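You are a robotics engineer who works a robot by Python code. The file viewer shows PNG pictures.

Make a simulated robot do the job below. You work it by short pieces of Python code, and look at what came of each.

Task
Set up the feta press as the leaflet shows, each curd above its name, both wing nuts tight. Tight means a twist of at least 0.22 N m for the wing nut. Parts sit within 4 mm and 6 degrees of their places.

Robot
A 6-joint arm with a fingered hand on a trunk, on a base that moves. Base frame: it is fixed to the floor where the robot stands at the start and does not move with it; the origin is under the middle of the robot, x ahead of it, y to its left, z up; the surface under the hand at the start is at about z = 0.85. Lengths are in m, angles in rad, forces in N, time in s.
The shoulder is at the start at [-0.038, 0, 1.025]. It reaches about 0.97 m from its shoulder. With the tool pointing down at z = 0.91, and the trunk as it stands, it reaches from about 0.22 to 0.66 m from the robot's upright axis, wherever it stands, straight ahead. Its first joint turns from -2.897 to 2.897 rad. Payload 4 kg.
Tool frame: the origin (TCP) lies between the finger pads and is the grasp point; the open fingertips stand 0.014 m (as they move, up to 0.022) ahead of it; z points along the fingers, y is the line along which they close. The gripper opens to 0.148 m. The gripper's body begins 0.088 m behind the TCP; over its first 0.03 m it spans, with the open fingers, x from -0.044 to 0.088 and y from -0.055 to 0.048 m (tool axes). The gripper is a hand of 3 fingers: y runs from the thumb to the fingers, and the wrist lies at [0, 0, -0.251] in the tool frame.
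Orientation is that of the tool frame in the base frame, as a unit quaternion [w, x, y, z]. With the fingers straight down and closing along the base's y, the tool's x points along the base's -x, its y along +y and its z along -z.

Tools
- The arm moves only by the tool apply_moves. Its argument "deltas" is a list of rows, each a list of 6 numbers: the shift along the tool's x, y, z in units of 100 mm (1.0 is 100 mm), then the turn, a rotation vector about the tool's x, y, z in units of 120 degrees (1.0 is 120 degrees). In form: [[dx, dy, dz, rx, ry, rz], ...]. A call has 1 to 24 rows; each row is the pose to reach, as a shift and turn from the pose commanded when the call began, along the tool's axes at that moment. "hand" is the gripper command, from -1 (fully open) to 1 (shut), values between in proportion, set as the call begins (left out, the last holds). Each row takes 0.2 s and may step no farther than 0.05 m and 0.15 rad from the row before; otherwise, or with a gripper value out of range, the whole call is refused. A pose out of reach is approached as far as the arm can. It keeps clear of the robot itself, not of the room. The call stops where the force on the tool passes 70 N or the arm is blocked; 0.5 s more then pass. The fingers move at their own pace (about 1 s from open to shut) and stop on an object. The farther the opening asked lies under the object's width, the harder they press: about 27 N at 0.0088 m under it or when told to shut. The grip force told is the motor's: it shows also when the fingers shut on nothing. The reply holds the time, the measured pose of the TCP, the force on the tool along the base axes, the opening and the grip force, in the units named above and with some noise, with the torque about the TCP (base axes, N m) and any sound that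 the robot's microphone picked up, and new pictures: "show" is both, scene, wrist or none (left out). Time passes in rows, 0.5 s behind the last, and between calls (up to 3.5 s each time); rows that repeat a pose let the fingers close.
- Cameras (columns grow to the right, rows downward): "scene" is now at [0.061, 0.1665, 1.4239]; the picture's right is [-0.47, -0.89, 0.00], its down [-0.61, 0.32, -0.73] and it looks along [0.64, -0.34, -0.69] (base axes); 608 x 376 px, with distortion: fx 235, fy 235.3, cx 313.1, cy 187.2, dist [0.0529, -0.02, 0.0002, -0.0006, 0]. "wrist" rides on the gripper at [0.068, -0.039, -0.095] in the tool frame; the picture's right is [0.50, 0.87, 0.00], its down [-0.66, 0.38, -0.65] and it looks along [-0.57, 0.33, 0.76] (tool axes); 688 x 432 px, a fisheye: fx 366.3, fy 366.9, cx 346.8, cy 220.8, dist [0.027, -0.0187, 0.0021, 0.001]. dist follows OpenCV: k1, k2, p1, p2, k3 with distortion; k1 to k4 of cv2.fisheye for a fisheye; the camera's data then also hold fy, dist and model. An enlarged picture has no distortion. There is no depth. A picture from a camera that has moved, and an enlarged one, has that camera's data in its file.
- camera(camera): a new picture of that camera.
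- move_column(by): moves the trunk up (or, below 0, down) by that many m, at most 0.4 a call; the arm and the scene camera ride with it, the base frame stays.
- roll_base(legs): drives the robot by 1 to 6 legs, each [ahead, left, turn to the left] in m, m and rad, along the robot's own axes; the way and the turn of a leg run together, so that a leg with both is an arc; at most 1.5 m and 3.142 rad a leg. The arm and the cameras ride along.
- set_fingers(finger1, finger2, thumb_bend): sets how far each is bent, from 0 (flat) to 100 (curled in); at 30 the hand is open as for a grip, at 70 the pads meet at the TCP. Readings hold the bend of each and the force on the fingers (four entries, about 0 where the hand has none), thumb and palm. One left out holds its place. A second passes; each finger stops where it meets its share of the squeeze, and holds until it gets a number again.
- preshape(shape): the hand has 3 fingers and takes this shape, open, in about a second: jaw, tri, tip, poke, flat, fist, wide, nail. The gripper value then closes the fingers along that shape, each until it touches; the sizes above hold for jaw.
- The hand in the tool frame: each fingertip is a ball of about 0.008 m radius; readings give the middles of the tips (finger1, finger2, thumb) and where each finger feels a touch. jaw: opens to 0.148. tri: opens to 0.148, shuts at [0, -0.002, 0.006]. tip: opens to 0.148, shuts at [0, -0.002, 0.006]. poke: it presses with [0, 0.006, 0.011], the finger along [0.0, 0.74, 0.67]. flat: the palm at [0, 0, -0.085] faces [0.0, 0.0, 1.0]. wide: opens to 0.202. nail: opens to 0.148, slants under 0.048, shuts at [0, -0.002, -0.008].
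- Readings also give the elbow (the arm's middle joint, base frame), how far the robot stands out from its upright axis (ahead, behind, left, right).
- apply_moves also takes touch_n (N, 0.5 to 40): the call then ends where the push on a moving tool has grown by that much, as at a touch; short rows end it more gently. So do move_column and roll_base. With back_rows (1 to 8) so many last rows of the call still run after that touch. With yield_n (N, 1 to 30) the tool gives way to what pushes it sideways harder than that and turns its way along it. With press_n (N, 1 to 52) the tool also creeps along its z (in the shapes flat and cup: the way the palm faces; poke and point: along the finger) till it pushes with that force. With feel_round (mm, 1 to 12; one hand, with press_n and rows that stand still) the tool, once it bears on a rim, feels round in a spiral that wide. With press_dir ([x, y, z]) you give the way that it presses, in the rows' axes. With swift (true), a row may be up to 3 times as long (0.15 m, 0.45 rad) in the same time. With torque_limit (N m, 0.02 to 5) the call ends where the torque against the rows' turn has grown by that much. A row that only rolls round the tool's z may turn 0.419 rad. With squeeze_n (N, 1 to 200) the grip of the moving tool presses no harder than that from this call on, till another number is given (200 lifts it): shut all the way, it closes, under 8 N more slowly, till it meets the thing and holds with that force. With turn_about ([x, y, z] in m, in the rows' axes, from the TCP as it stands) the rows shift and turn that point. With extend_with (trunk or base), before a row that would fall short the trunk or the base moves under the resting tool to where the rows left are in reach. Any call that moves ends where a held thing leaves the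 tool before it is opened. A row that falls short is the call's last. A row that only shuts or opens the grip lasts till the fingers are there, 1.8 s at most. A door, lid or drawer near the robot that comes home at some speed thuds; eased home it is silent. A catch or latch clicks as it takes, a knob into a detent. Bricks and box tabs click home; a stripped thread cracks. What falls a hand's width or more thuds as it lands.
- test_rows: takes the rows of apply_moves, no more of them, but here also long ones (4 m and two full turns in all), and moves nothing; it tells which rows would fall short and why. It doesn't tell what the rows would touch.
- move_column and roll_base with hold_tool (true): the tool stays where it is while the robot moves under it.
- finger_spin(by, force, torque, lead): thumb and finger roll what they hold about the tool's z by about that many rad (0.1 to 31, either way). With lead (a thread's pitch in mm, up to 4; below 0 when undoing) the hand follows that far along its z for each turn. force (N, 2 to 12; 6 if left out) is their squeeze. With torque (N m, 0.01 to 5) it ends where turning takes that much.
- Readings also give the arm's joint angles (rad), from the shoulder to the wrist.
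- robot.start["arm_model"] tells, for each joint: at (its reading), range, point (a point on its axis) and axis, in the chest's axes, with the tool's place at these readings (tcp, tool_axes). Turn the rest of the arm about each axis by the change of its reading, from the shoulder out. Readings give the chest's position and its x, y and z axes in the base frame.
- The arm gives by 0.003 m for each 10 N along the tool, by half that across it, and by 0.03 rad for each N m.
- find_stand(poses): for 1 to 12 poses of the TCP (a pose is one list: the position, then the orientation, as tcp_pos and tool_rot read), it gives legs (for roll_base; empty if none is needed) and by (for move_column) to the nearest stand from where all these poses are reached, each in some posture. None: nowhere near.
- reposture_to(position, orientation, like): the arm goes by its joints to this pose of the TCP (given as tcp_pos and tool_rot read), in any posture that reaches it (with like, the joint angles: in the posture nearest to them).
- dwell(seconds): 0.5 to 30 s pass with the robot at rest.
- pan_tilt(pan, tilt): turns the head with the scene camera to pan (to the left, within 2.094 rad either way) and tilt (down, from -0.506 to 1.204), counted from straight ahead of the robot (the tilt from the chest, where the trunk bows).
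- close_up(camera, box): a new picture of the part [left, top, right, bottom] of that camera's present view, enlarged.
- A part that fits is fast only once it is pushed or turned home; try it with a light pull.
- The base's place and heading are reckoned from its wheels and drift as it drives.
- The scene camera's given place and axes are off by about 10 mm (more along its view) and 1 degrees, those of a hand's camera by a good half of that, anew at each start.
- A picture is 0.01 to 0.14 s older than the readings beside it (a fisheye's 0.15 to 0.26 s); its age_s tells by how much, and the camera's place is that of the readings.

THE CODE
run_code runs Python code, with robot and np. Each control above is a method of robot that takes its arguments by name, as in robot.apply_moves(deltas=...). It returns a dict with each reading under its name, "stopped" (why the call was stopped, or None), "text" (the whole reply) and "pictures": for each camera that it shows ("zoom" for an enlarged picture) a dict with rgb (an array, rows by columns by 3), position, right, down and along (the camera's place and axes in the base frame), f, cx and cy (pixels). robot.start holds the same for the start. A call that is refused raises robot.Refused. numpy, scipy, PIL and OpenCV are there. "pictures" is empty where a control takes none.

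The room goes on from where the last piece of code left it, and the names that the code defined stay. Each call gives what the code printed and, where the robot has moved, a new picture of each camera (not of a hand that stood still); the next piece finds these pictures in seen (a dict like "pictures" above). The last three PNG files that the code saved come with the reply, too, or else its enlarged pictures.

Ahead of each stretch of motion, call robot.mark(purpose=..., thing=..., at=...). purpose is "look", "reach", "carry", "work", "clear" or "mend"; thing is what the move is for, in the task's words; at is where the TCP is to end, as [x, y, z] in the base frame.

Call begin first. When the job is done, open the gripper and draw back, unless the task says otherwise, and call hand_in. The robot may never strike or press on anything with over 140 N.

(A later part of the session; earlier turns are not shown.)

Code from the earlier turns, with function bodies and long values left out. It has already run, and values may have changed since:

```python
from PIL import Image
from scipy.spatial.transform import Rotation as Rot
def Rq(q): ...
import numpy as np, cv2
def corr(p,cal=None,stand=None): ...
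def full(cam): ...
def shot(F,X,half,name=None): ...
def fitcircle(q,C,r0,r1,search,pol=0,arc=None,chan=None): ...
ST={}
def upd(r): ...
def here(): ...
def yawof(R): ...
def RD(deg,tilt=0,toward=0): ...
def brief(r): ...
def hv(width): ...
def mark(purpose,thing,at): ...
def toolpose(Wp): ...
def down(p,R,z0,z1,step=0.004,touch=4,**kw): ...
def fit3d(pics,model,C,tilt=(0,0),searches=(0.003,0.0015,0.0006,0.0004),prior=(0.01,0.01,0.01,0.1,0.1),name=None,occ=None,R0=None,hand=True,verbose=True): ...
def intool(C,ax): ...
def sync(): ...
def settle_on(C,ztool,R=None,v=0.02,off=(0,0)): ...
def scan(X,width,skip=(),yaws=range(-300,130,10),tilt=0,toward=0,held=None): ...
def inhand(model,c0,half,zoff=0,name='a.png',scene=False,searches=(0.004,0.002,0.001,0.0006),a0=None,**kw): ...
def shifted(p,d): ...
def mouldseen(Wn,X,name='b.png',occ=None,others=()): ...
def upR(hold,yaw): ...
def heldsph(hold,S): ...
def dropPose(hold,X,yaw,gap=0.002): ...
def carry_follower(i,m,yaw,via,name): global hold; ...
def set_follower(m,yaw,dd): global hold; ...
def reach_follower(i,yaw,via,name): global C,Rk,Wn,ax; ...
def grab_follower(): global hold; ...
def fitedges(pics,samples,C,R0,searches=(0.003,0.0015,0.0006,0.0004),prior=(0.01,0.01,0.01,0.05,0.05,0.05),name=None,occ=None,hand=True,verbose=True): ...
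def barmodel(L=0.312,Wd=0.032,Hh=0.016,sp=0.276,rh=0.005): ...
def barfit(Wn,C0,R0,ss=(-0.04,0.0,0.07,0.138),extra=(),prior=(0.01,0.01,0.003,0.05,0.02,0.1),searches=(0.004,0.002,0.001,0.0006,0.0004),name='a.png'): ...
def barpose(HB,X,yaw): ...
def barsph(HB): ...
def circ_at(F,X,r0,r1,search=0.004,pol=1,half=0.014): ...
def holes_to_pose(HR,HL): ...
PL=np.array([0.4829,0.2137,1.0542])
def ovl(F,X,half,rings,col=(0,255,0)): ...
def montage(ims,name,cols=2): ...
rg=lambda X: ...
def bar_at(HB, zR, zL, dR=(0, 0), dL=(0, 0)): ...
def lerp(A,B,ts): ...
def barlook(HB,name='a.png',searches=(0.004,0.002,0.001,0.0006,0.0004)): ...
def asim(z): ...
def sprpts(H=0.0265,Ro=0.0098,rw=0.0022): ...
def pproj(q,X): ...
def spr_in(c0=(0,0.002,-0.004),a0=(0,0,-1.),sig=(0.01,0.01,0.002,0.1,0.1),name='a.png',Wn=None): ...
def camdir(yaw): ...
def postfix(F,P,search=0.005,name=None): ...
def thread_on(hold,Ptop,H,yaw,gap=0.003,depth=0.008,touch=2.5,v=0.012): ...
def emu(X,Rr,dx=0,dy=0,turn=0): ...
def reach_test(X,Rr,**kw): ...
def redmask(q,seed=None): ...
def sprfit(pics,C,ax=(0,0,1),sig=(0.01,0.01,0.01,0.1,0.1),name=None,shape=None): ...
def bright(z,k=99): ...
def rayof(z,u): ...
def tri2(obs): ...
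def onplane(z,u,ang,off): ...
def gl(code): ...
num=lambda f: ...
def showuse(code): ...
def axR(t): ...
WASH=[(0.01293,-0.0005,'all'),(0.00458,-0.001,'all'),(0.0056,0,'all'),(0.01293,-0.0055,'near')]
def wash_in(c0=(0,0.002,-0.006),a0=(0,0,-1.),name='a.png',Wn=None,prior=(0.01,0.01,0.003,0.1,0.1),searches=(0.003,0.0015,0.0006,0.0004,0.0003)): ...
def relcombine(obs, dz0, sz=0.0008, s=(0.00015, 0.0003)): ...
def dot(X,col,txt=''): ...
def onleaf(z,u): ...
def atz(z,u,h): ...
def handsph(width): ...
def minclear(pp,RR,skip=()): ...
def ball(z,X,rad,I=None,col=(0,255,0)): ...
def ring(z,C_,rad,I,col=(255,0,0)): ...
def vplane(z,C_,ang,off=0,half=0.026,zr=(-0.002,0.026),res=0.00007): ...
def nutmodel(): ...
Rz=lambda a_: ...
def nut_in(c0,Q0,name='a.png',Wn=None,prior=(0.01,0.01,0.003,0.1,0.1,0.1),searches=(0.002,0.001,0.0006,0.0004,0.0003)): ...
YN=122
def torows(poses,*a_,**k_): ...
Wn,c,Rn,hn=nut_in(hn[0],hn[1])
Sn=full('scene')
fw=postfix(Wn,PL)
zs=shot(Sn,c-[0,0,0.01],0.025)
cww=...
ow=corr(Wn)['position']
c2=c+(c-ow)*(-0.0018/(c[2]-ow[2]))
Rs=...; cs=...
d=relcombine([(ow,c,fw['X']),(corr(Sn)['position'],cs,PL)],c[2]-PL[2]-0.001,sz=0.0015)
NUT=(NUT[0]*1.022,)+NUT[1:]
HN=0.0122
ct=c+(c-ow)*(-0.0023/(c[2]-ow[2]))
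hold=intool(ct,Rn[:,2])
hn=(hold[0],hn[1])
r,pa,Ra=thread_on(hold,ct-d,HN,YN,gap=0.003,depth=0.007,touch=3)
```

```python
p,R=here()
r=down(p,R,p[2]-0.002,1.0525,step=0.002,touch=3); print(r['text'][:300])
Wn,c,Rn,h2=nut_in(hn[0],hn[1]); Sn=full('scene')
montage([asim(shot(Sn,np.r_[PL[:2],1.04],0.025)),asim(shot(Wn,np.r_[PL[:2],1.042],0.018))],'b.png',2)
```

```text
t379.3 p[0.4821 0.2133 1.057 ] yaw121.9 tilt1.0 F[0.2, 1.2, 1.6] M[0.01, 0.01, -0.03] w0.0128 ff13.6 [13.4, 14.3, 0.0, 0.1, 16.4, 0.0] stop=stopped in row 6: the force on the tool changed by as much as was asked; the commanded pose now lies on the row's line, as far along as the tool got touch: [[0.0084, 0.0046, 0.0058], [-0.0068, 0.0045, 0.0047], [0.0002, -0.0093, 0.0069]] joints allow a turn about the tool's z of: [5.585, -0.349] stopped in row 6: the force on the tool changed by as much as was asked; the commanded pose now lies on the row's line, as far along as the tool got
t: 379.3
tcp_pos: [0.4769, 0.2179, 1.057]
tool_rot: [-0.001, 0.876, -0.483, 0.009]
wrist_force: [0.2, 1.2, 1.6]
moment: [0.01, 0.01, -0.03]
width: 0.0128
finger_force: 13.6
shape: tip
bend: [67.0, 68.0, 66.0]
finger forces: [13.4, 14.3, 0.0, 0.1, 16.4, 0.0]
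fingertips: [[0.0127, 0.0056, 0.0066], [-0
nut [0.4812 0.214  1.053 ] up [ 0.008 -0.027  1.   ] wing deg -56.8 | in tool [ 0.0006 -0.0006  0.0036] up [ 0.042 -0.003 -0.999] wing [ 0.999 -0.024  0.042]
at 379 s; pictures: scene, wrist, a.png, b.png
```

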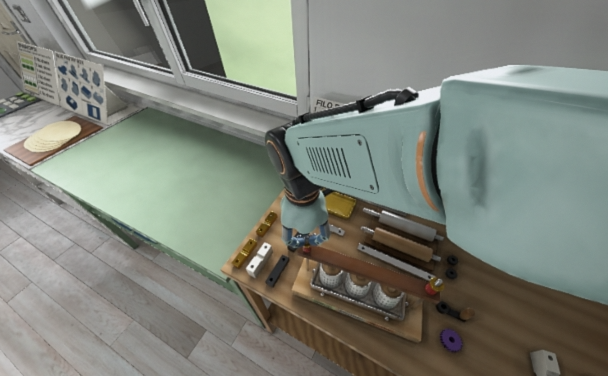

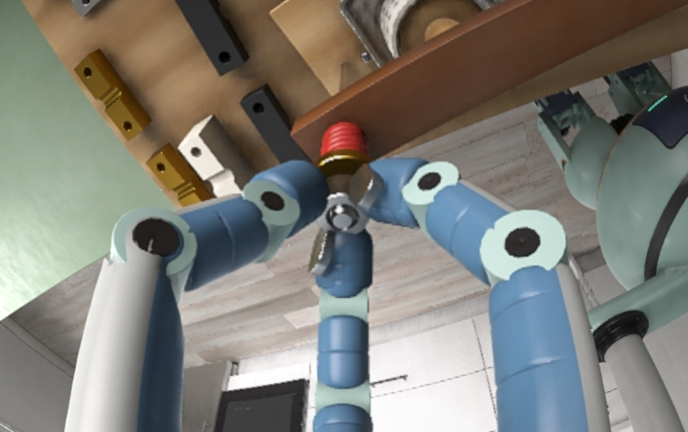

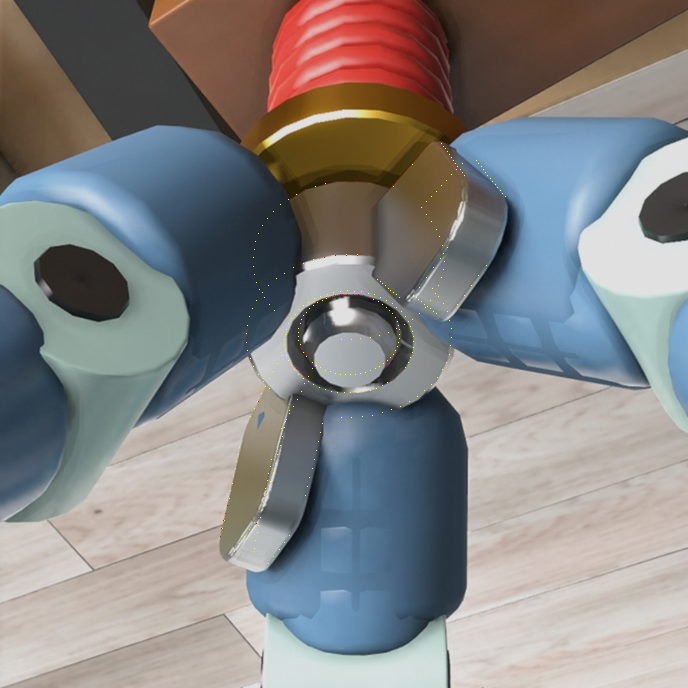

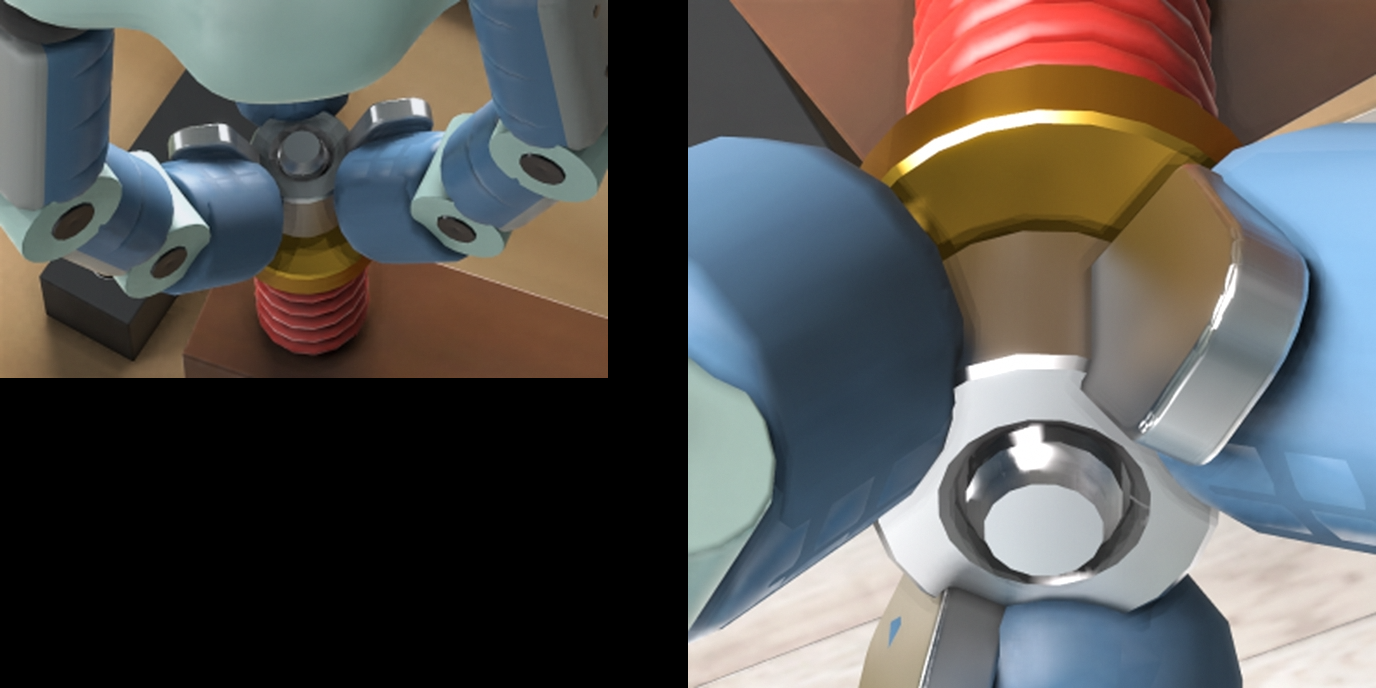

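```python
def screw_rows(ang,cn=(0.0002,-0.0006,0.004),step=0.35,pre=0.0006,lead=0.00125):
    p,R=here(); A=p+R@np.array(cn); n=int(np.ceil(abs(ang)/step))+1; w=np.array([0.5]+[1]*(n-2)+[0.5]); th=np.cumsum(w)/w.sum()*ang
    return [(A+Rot.from_euler('z',-t).apply(p-A)-[0,0,pre+lead*t/(2*np.pi)],Rot.from_euler('z',-t).as_matrix()@R) for t in th]
mark('work','wing nut',np.r_[PL[:2],1.056])
z0=c[2]; poses=screw_rows(5.45); print(len(poses),robot.test_rows(deltas=torows(poses))['text'][:80])
r=upd(robot.apply_moves(deltas=torows(poses+poses[-1:]*2),swift=True,torque_limit=0.15)); brief(r); print(r['text'][:400])
Wn,c,Rn,h2=nut_in(hn[0],hn[1]); Sn=full('scene')
montage([asim(shot(Sn,np.r_[PL[:2],1.04],0.025)),asim(shot(Wn,np.r_[PL[:2],1.042],0.018))],'b.png',2)
```

```text
17 every row is in reach
fingertips at the last pose, as now bent (base frame): [[0
t383.2 p[0.4817 0.2139 1.055 ] yaw169.4 tilt1.3 F[0.4, -0.1, 3.9] M[0.0, 0.02, 0.06] w0.0133 ff13.9 [13.8, 14.1, 0.0, 0.0, 15.8, 0.0] stop=None mean force: [0.44, -0.12, 3.32] touch: [[0.0076, 0.0038, 0.0051], [-0.0077, 0.0049, 0.0051], [0.0002, -0.0091, 0.0057]] joints allow a turn about the tool's z of: [0.175, -5.76]
t: 383.2
tcp_pos: [0.4765, 0.2185, 1.055]
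tool_rot: [-0.007, 0.996, -0.089, 0.009]
wrist_force: [0.4, -0.1, 3.9]
mean force: [0.44, -0.12, 3.32]
moment: [0.0, 0.02, 0.06]
width: 0.0133
finger_force: 13.9
shape: tip
bend: [67.0, 68.0, 66.0]
finger forces: [13.8, 14.1, 0.0, 0.0, 15.8, 0.0]
fingertips: [[0.0127, 0.0056, 0.0066], [-0.0103, 0.0066, 0.0054], [-0.0001, -0.0143, 0.0062]]
touch: [[0.0076, 
nut [0.4816 0.2136 1.051 ] up [ 0.022 -0.026  0.999] wing deg -4.9 | in tool [ 0.0004 -0.      0.0036] up [ 0.043  0.005 -0.999] wing [ 0.994 -0.098  0.042]
at 383 s; pictures: scene, wrist, a.png, b.png
```

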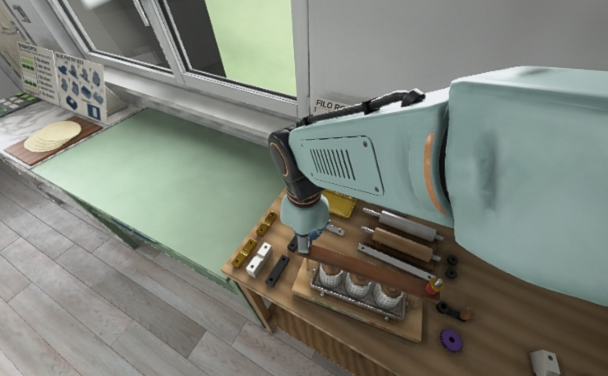

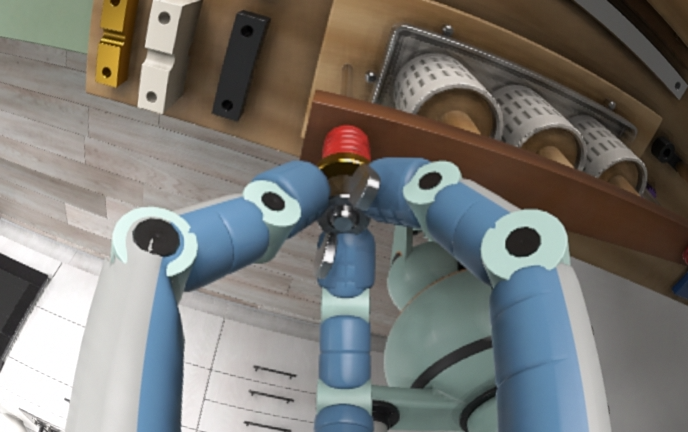

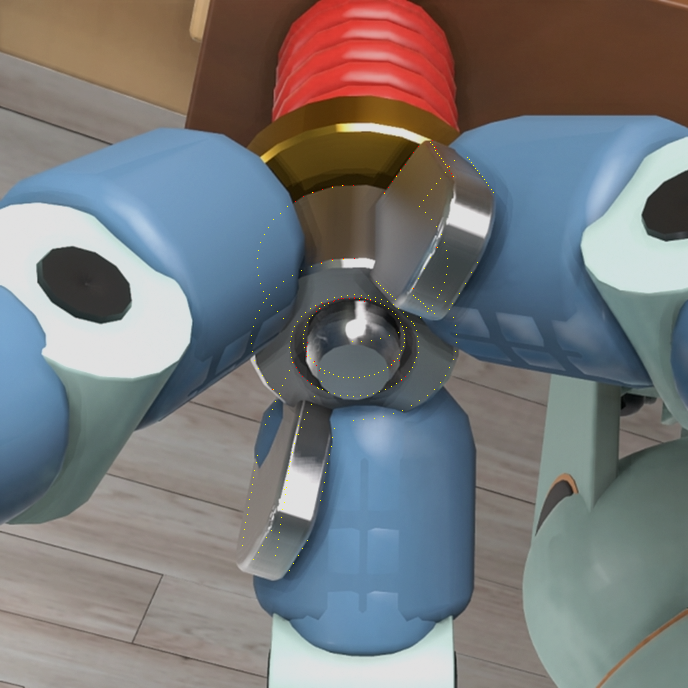

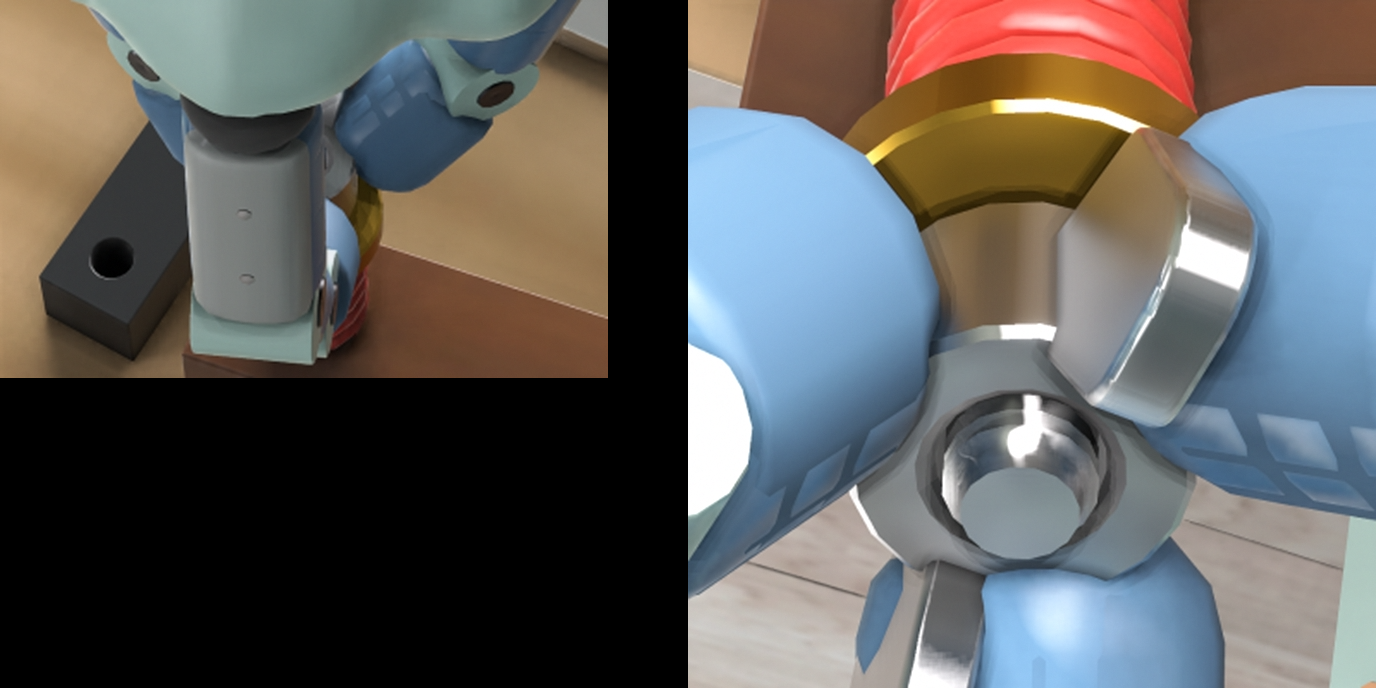

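```python
p,R=here()
r=upd(robot.apply_moves(deltas=torows([(p+[0,0,0.0012],R),(p+[0,0,0.0024],R),(p+[0,0,0.0024],R),(p+[0,0,0.0024],R)]))); brief(r)
def nut_height(F,P,wing,z0,name='a.png',half=0.028):
    q=corr(shot(F,np.array(P),0.012)); f=fitcircle(q,np.array(P),0.00285,0.00305,0.003,pol=0); Xp=f['X']
    z=shot(F,np.r_[Xp[:2],z0],half)
    c,Rr=fitedges([z],NUT,np.r_[Xp[:2],z0],Rz(wing),searches=(0.0015,0.001,0.0006,0.0004,0.0003),prior=(1e-5,1e-5,0.005,1e-4,1e-4,0.2),name=name,verbose=False)
    w_=float(np.degrees(np.arctan2(Rr[1,0],Rr[0,0]))); print('post',((Xp-P)*1e3).round(1),round(f['score'],2),'hub top',c[2].round(5),'bottom',(c[2]-HN).round(5),'wing',round(w_,1)); return c,w_
Wn=sync(); cN,wN=nut_height(Wn,PL,-5,1.0518)
```

```text
t384.1 p[0.4819 0.2136 1.0556] yaw169.7 tilt1.3 F[1.7, -0.1, -1.4] M[0.01, 0.02, 0.0] w0.0132 ff14.2 [13.0, 12.9, 0.0, 0.1, 15.5, 0.0] stop=None mean force: [1.12, 0.16, -1.73] touch: [[0.0079, 0.0042, 0.0062], [-0.0079, 0.0053, 0.0061], [-0.0002, -0.0089, 0.0058]] joints allow a turn about the tool's z of: [0.175, -5.76]
post [-1.1 -0.5  0. ] 0.74 hub top 1.05074 bottom 1.03854 wing -4.9
at 384 s; pictures: scene, wrist, a.png
```

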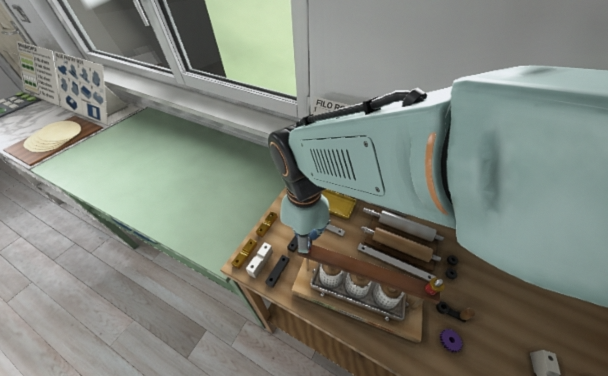

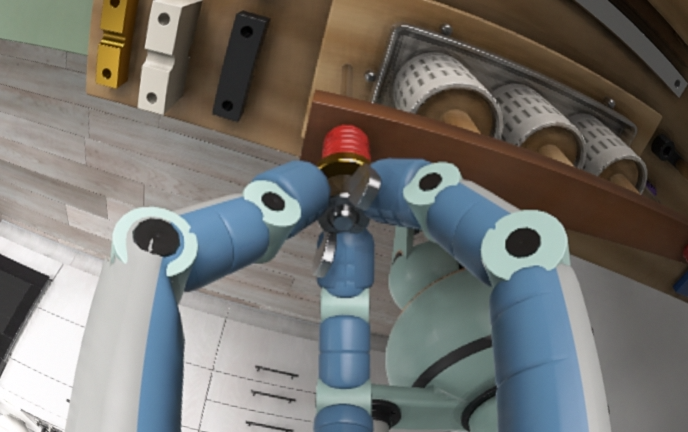

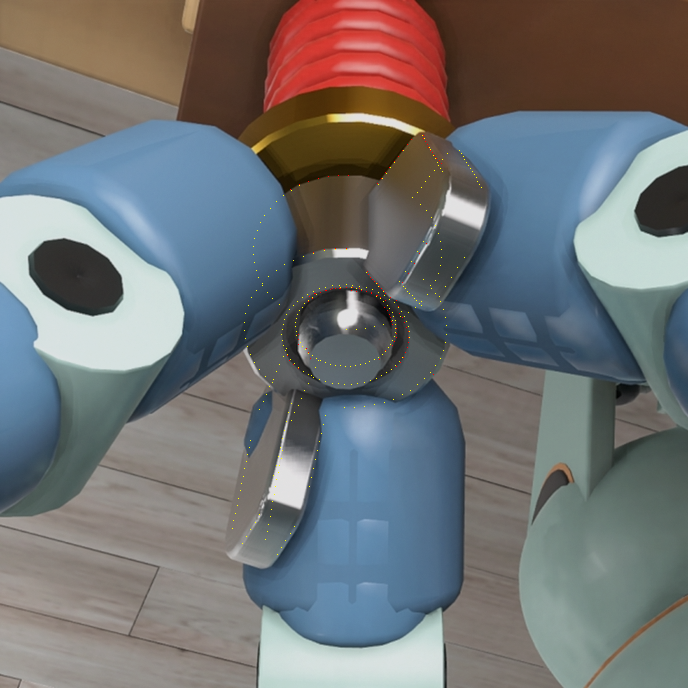

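```python
p,R=here(); AX=np.r_[cN[:2],0]; RHO=0.036; RC_=0.0187
tdir=R@np.array([0,-1.,0]); tdir[2]=0; tdir/=np.linalg.norm(tdir); Rv=RD(yawof(R))
pt=np.r_[(AX+tdir*(RC_-RHO))[:2],1.0612]
mark('work','wing nut',pt)
poses=[(p-[0,0,0.0005],R)]*2+lerp((p,R),(pt,Rv),[0.25,0.65,1,1,1])
r=upd(robot.apply_moves(deltas=torows(poses),hand=hv(0.056))); brief(r); print(r['fingertips'])
Wn=sync(); Sn=full('scene'); cN,wN=nut_height(Wn,PL,-5,1.051); p,R=here(); Xt=p+R@np.array(r['fingertips'][2]); print('thumb - axis',((Xt-cN)*1e3).round(1))
zs=shot(Sn,np.r_[PL[:2],1.04],0.03); zw=shot(Wn,np.r_[PL[:2],1.05],0.035)
montage([ball(zs,Xt+(PL-np.r_[cN[:2],PL[2]]),0.008),ball(zw,Xt,0.008)],'b.png',2)
```

```text
t386.5 p[0.4782 0.1981 1.0622] yaw169.6 tilt0.2 F[-0.2, -0.1, 0.1] M[0.03, 0.05, -0.03] w0.0554 ff0.1 [0.0, 0.1, 0.0, 0.0, 0.1, 0.0] stop=None mean force: [-0.16, -0.35, -0.07] joints allow a turn about the tool's z of: [0.175, -5.76]
[[0.0321, 0.0186, 0.0061], [-0.0307, 0.018, 0.0062], [0.0, -0.0355, 0.0059]]
post [-0.9  0.2  0. ] 0.66 hub top 1.05085 bottom 1.03865 wing -4.1
thumb - axis [ 1.8 18.1  4.9]
at 387 s; pictures: scene, wrist, a.png, b.png
```

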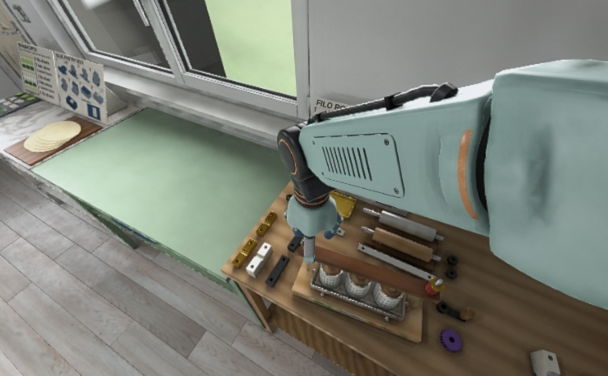

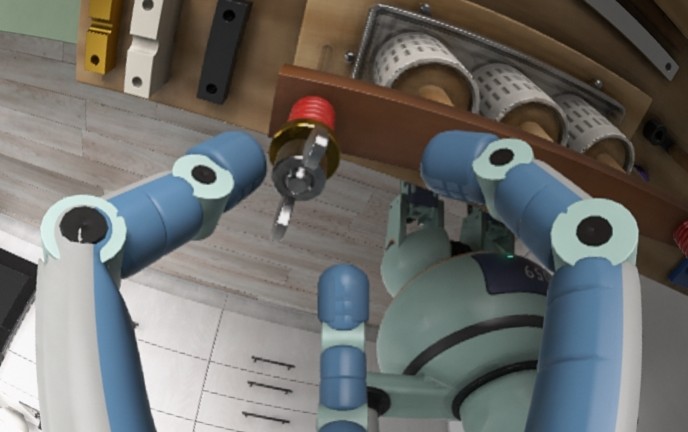

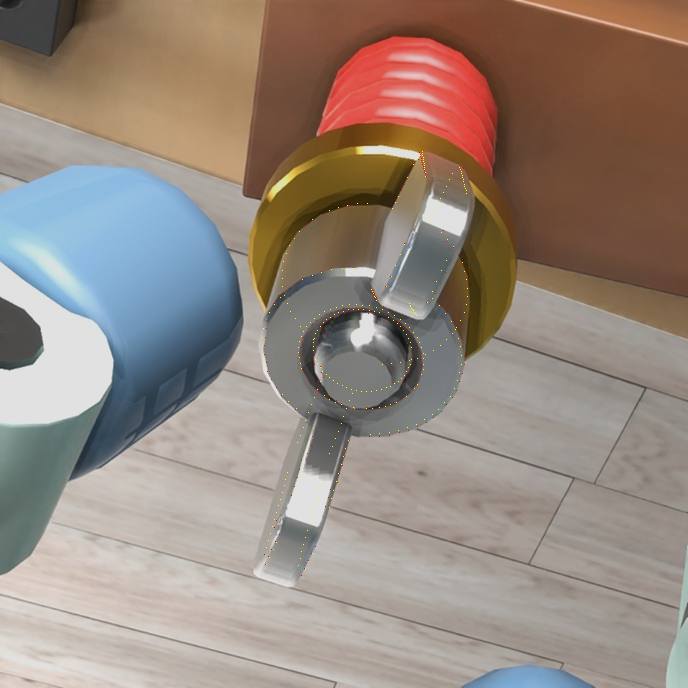

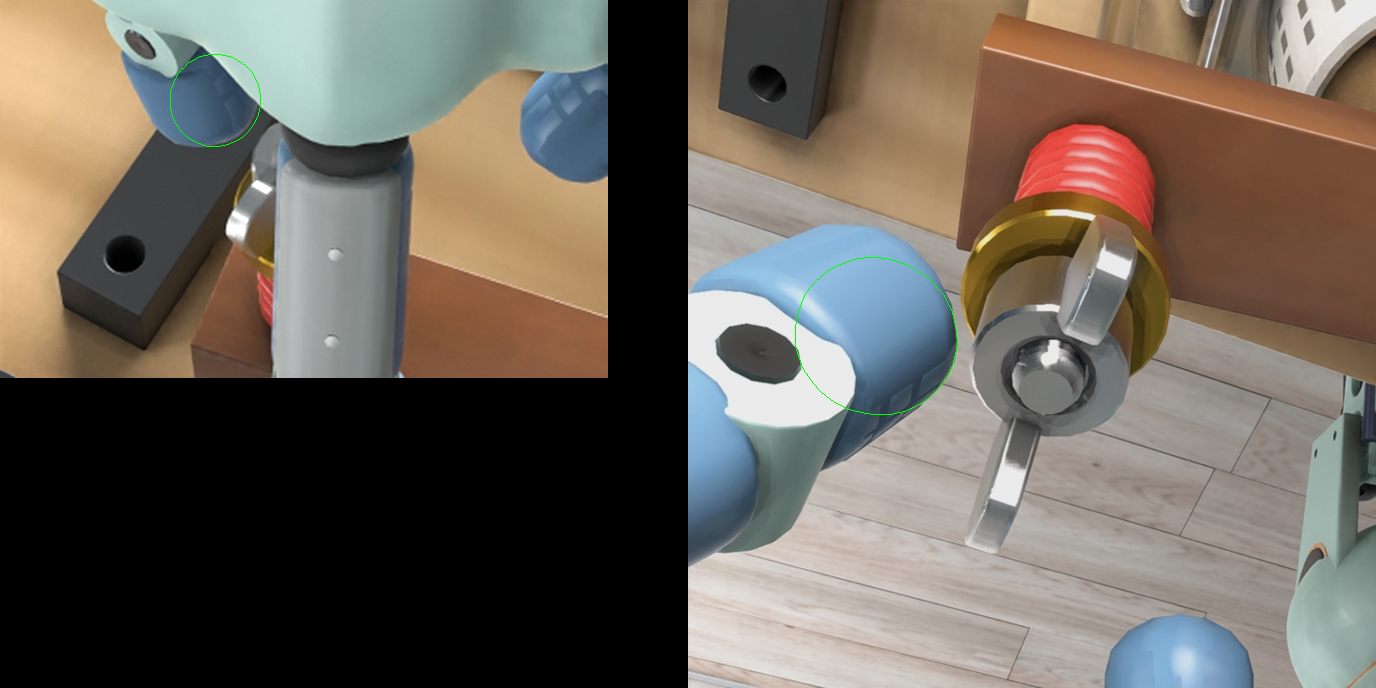

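```python
def crank(cN,ang,per=14,rc=0.020,rend=0.0187,finger=2,ztip=None,hold=0,lead=0.00125,**kw):
    p,R=here(); tv=R@np.array(ST['r']['fingertips'][finger]); d=(p+tv-cN)[:2]; th0=np.arctan2(d[1],d[0]); z0=(p+tv)[2] if ztip is None else ztip
    n=int(np.ceil(ang/(2*np.pi/per)+0.8)); w=np.array([0.6]+[1]*(n-2)+[0.6]); th=np.cumsum(w)/w.sum()*ang; rr=np.array([(np.linalg.norm(d)+rc)/2]+[rc]*(n-2)+[rend])
    poses=[(np.array([cN[0]+r_*np.cos(th0-t),cN[1]+r_*np.sin(th0-t),z0-lead*t/(2*np.pi)])-tv,R) for t,r_ in zip(th,rr)]; poses+=poses[-1:]*hold
    t_=robot.test_rows(deltas=torows(poses))['text']; print(len(poses),t_[:60])
    if 'every row' not in t_: print(t_); return None
    r=upd(robot.apply_moves(deltas=torows(poses),**kw)); brief(r); print('tip angle aimed',round(float(np.degrees(th0-ang)),1)); return r
r=crank(cN,np.radians(540),hold=2)
Wn=sync(); Sn=full('scene'); p,R=here(); Xt=p+R@np.array(r['fingertips'][2]); dd=Xt-cN; at=np.degrees(np.arctan2(dd[1],dd[0])); print('thumb',(dd*1e3).round(1),at,r['finger forces'])
zs=shot(Sn,np.r_[PL[:2],1.04],0.03); zw=shot(Wn,np.r_[PL[:2],1.05],0.035)
montage([ball(zs,Xt,0.008),ball(zw,Xt,0.008)],'b.png',2)
```

```text
24 every row is in reach
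fingertips at the last pose, as now be
t391.4 p[0.4759 0.159  1.0617] yaw169.5 tilt0.3 F[1.5, -0.4, -0.2] M[-0.03, 0.01, -0.07] w0.0547 ff0.1 [0.0, 0.0, 0.0, 0.0, 1.9, 0.1] stop=None mean force: [2.3, -0.05, 0.36] touch: [-, -, [-0.0062, -0.0382, 0.0006]] joints allow a turn about the tool's z of: [0.175, -5.585]
tip angle aimed -455.6
thumb [ -1.6 -22.9   4. ] -94.06301271564199 [0.0, 0.0, 0.0, 0.0, 1.9, 0.1]
at 391 s; pictures: scene, wrist, b.png
```

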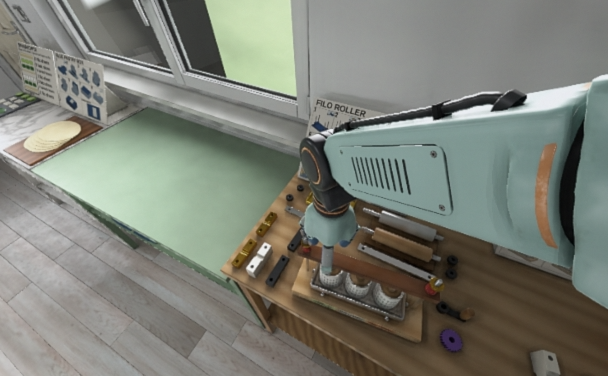

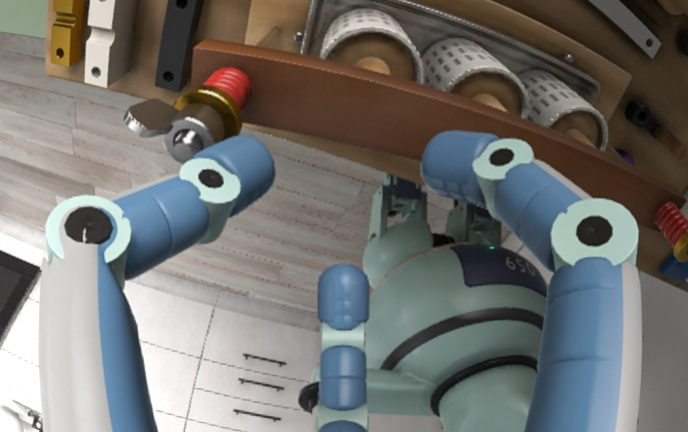

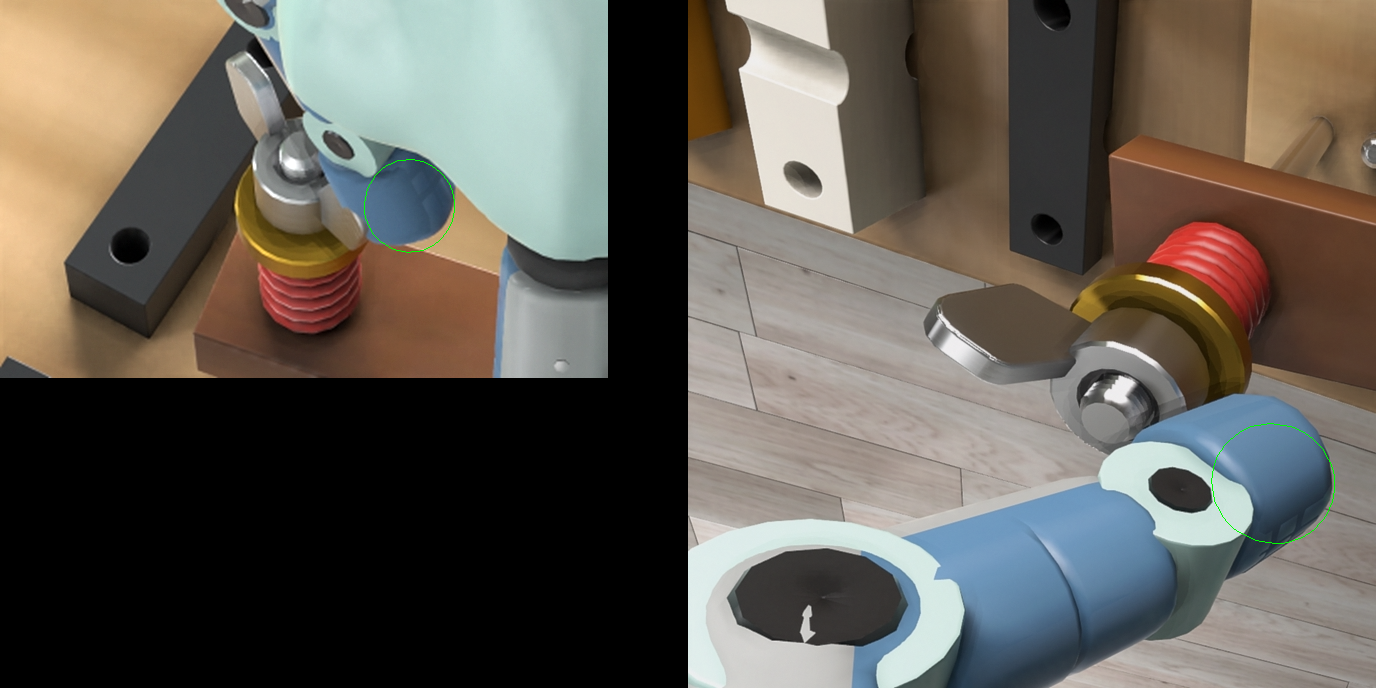

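```python
print(r['fingertips'])
cN,wN=nut_height(Wn,PL,66,1.0492)
zs=shot(Sn,np.r_[PL[:2],1.045],0.022); cs,Rs=fitedges([zs],NUT,np.r_[PL[:2],cN[2]],Rz(wN),searches=(0.001,0.0006,0.0004),prior=(1e-5,1e-5,0.005,1e-4,1e-4,0.1),name='b.png')
cww,aw=fit3d([shot(Wn,np.r_[PL[:2],1.035],0.02)],[(0.01293,-0.0005,'near'),(0.01293,-0.0055,'near')],np.r_[cN[:2],1.0352],searches=(0.0015,0.001,0.0006,0.0004),prior=(1e-5,1e-5,0.003,1e-4,1e-4))
```

```text
[[0.0321, 0.0186, 0.0061], [-0.0307, 0.018, 0.0062], [0.0001, -0.0322, 0.0044]]
post [-1.1 -0.6  0. ] 0.54 hub top 1.04964 bottom 1.03744 wing 61.2
fit [0.4829 0.2137 1.0497] rot deg [ 0. -0.  2.] n 128 med mm 0.16 {(0, 'bore'): (24, 0.05), (0, 'bot'): (15, -0.02), (0, 'ch'): (26, -0.21), (0, 'top'): (17, 0.07), (0, 'w0'): (17, 0.4), (0, 'w1'): (15, -0.01), (0, 'w4'): (3, -0.05), (0, 'w6'): (11, 0.17)}
fit [0.4818 0.2131 1.0363] tilt deg [-0. -0.] n 60 med mm 0.19 {('w', 0): (31, 0.05), ('w', 1): (29, 0.04)}
at 391 s; pictures: a.png, b.png
```

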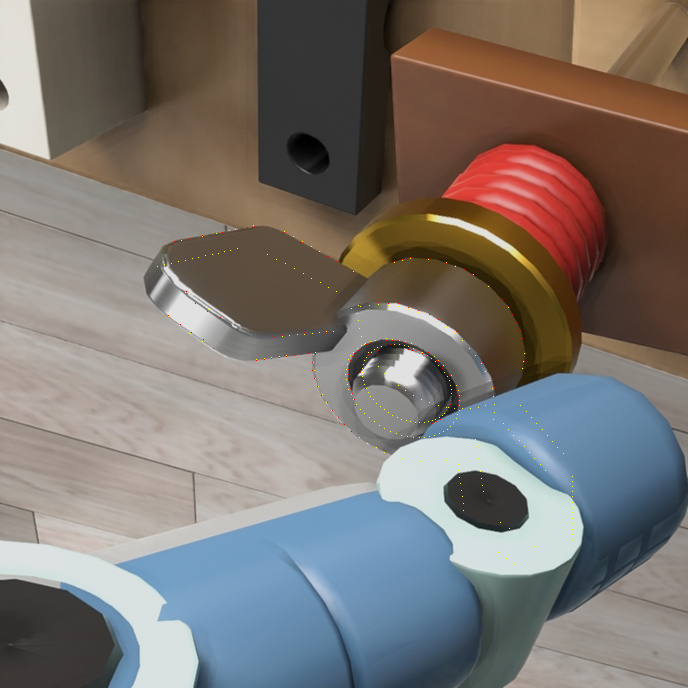

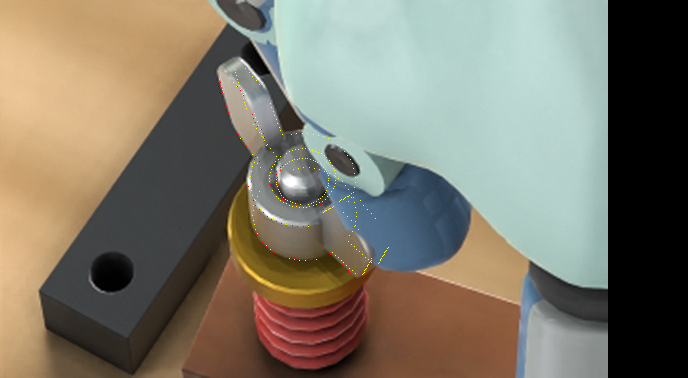

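```python
def shifted(z,d):
    q=dict(corr(z)); q['position']=q['position']+d; return q
def washer_z(Wn,Sn,P,cN,name='a.png'):
    out=[]
    for F,ax_ in ((Wn,cN),(Sn,P)):
        z=shot(F,np.r_[P[:2],1.036],0.019)
        c,_=fit3d([z],[(0.01293,-0.0005,'all'),(0.01293,-0.0055,'near')],np.r_[ax_[:2],1.0356],searches=(0.001,0.0006,0.0004,0.0003),prior=(0.01,0.01,1e-5,1e-4,1e-4),name=name if F is Wn else 'b.png',verbose=False)
        out.append((corr(z)['position'],c,np.r_[ax_[:2],P[2]]))
    d=relcombine(out,1.0356-P[2],sz=0.003,s=(0.00015,0.0002)); print('washer top',(P[2]+d[2]).round(5)); return P[2]+d[2]
zwL=washer_z(Wn,Sn,PL,cN)
```

```text
each [[-0.7, -0.4, -18.6], [-0.3, -0.1, -18.6]] -> [ -0.5   -0.4  -18.17]
washer top 1.03603
at 391 s; pictures: a.png, b.png
```

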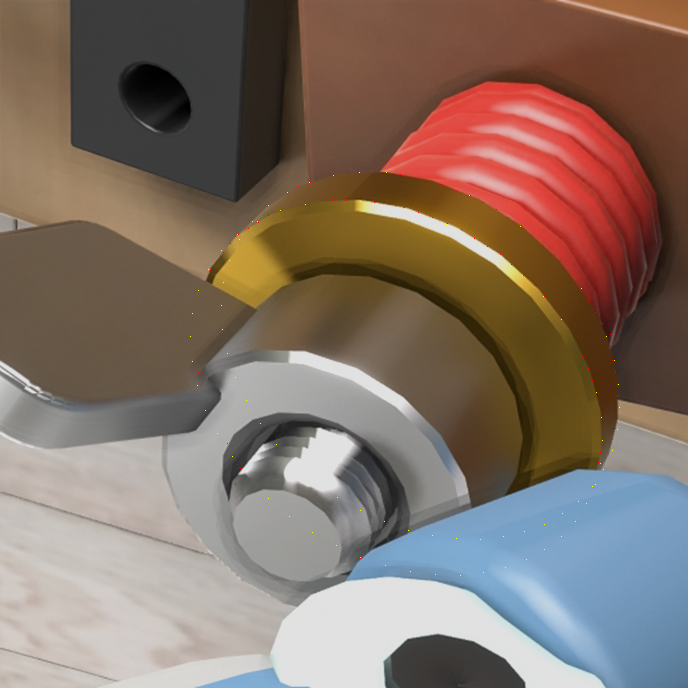

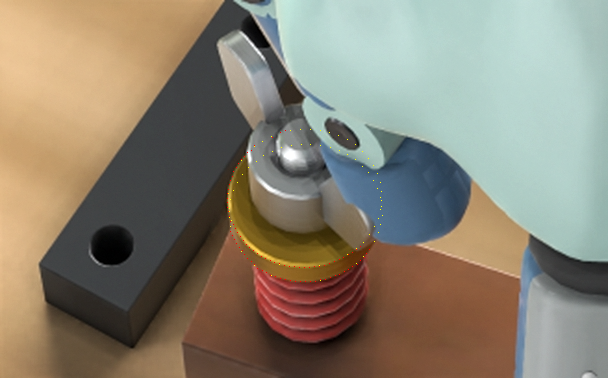

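```python
import inspect
Wn=sync(); Sn=full('scene')
p,R=here(); print(p,yawof(R)); r=ST['r']
for k in r:
    if k not in('pictures','text'): print(k,r[k])
print(r['text'])
def toim(z): return Image.fromarray(np.asarray(z['rgb']).astype(np.uint8))
a=shot(Wn,cN,0.04); b=shot(Sn,cN-[0,0,0.02],0.06)
toim(a).save('a.png'); toim(b).save('b.png'); toim(Sn).save('c.png')
```

```text
[0.47438653 0.15939015 1.05943481] 169.5252254111722
stopped None
t 391.4
tcp_pos [0.4711, 0.1636, 1.0617]
tool_rot [0.002, 0.996, -0.088, -0.001]
wrist_force [1.5, -0.4, -0.2]
mean force [2.3, -0.05, 0.36]
moment [-0.03, 0.01, -0.07]
width 0.0547
finger_force 0.1
shape tip
bend [55.0, 55.0, 56.0]
finger forces [0.0, 0.0, 0.0, 0.0, 1.9, 0.1]
fingertips [[0.0321, 0.0186, 0.0061], [-0.0307, 0.018, 0.0062], [0.0001, -0.0322, 0.0044]]
touch [None, None, [-0.0062, -0.0382, 0.0006]]
joint angles [-0.799, 0.14, 0.0, 1.95, -0.119, 0.967, 2.709]
elbow [0.2946, -0.082, 1.479]
joints allow a turn about the tool's z of [0.175, -5.585]
trunk travel left (down, up) [-0.274, 0.043]
robot x, y, heading [0.213, -0.1535, 0.097]
stands out [0.392, 0.279, 0.365, 0.26]
chest position [0.1594, -0.1591, 1.1293]
chest axes [[0.9863, 0.0967, -0.1337], [-0.0975, 0.9952, 0.0], [0.1331, 0.013, 0.991]]
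head pan, tilt [0.349, 0.85]
t: 391.4
tcp_pos: [0.4711, 0.1636, 1.0617]
tool_rot: [0.002, 0.996, -0.088, -0.001]
wrist_force: [1.5, -0.4, -0.2]
mean force: [2.3, -0.05, 0.36]
moment: [-0.03, 0.01, -0.07]
width: 0.0547
finger_force: 0.1
shape: tip
bend: [55.0, 55.0, 56.0]
finger forces: [0.0, 0.0, 0.0, 0.0, 1.9, 0.1]
fingertips: [[0.0321, 0.0186, 0.0061], [-0.0307, 0.018, 0.0062], [0.0001, -0.0322, 0.0044]]
touch: [-, -, [-0.0062, -0.0382, 0.0006]]
joint angles: [-0.799, 0.14, 0.0, 1.95, -0.119, 0.967, 2.709]
elbow: [0.2946, -0.082, 1.479]
joints allow a turn about the tool's z of: [0.175, -5.585]
trunk travel left (down, up): [-0.274, 0.043]
robot x, y, heading: [0.213, -0.1535, 0.097]
stands out: [0.392, 0.279, 0.365, 0.26]
chest position: [0.1594, -0.1591, 1.1293]
chest axes: [[0.9863, 0.0967, -0.1337], [-0.0975, 0.9952, 0.0], [0.1331, 0.013, 0.991]]
head pan, tilt: [0.349, 0.85]
at 391 s; pictures: a.png, b.png, c.png
```

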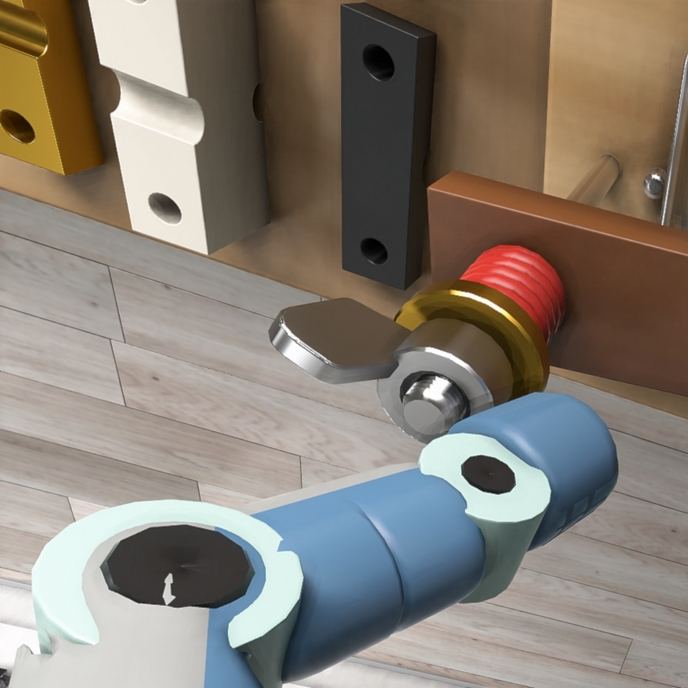

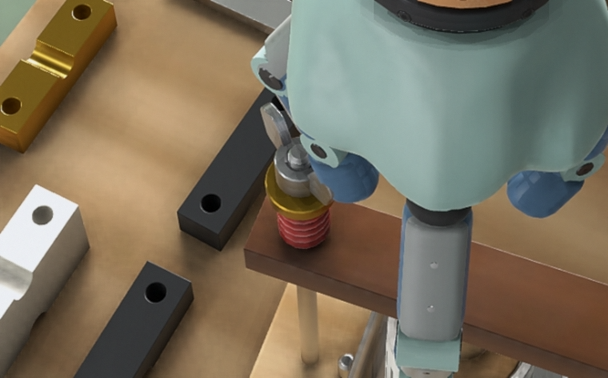

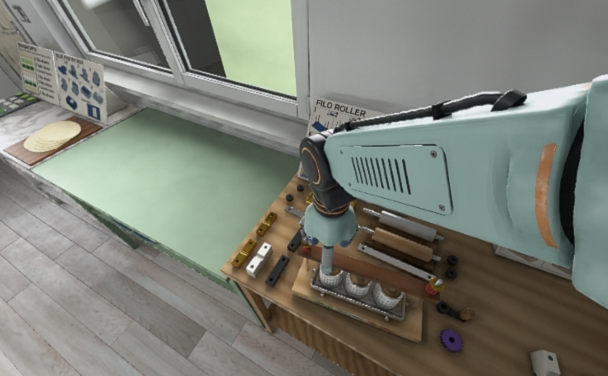

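```python
for i in range(4):
    Wn=sync(); p,R=here(); print(p.round(4),round(yawof(R),2))
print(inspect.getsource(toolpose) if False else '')
cN2,wN2=nut_height(Wn,PL,wN,cN[2])
print(cN2,wN2)
```

```text
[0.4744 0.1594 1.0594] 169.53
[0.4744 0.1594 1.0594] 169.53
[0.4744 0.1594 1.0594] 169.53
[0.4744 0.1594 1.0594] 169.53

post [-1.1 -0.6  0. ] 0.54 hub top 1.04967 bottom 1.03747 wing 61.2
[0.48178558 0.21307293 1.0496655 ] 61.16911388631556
at 391 s; pictures: a.png
```

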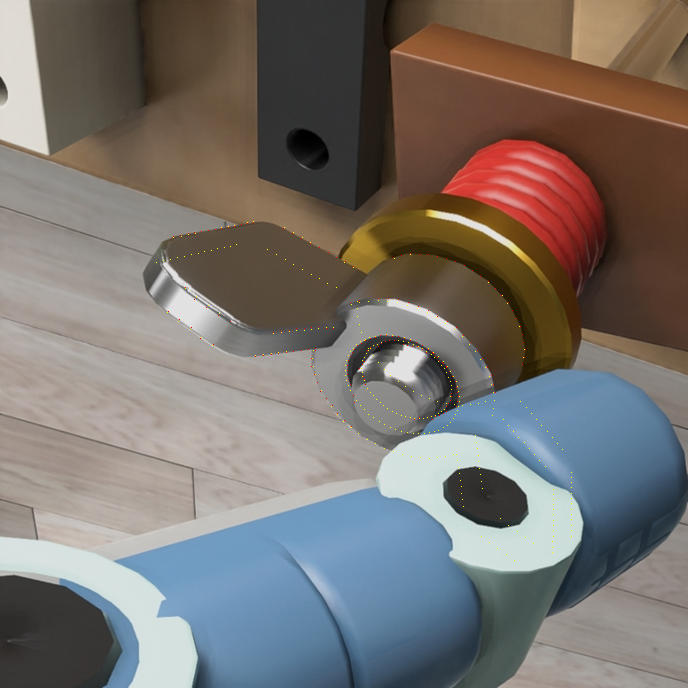

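```python
mark('work','wing nut',here()[0])
r=crank(cN,np.radians(430),per=14,rc=0.0185,rend=0.0185,hold=2,touch_n=3.5)
print(r['text'])
Wn=sync(); Sn=full('scene'); p,R=here(); tv=p+R@np.array(ST['r']['fingertips'][2]); d=tv-cN; print('tip r',np.hypot(d[0],d[1]),'ang',np.degrees(np.arctan2(d[1],d[0])),'z',tv[2])
toim(shot(Wn,cN,0.04)).save('a.png'); toim(shot(Sn,cN-[0,0,0.02],0.05)).save('b.png')
```

```text
20 every row is in reach
fingertips at the last pose, as now be
t396.9 p[0.4779 0.163  1.0592] yaw169.4 tilt0.1 F[-0.5, -0.9, 0.8] M[0.03, -0.01, 0.05] w0.0549 ff0.1 [0.0, 0.0, 0.0, 0.0, 0.7, 0.0] stop=stopped in row 16: the force on the tool changed by as much as was asked; the commanded pose now lies on the row's line, as far along as the tool got touch: [-, -, [-0.0042, -0.0431, 0.0105]] joints allow a turn about the tool's z of: [0.175, -5.585] stopped in row 16: the force on the tool changed by as much as was asked; the commanded pose now lies on the row's line, as far along as the tool got
tip angle aimed -523.8
t: 396.9
tcp_pos: [0.4731, 0.1676, 1.0592]
tool_rot: [0.001, 0.996, -0.089, 0.0]
wrist_force: [-0.5, -0.9, 0.8]
moment: [0.03, -0.01, 0.05]
width: 0.0549
finger_force: 0.1
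shape: tip
bend: [55.0, 55.0, 55.0]
finger forces: [0.0, 0.0, 0.0, 0.0, 0.7, 0.0]
fingertips: [[0.0321, 0.0186, 0.0061], [-0.0307, 0.018, 0.0062], [0.0001, -0.0363, 0.0052]]
touch: [-, -, [-0.0042, -0.0431, 0.0105]]
joint angles: [-0.799, 0.148, 0.0, 1.939, -0.119, 0.965, 2.71]
elbow: [0.2928, -0.0803, 1.4799]
joints allow a turn about the tool's z of: [0.175, -5.585]
trunk travel left (down, up): [-0.274, 0.043]
robot x, y, heading: [0.2129, -0.1535, 0.097]
stands out: [0.395, 0.279, 0.368, 0.26]
chest position: [0.159, -0.1592, 1.1292]
chest axes: [[0.9863, 0.0968, -0.1334], [-0.0977, 0.9952, 0.0001], [0.1328, 0.0129, 0.9911]]
head pan, tilt: [0.349, 0.85]
stopped in row 16: the force on the tool changed by as much as was asked; the commanded pose now lies on the row's line, as far along as the tool got
tip r 0.01453719482862673 ang -80.40697759139013 z 1.0546079307555603
at 397 s; pictures: scene, wrist, a.png, b.png
```

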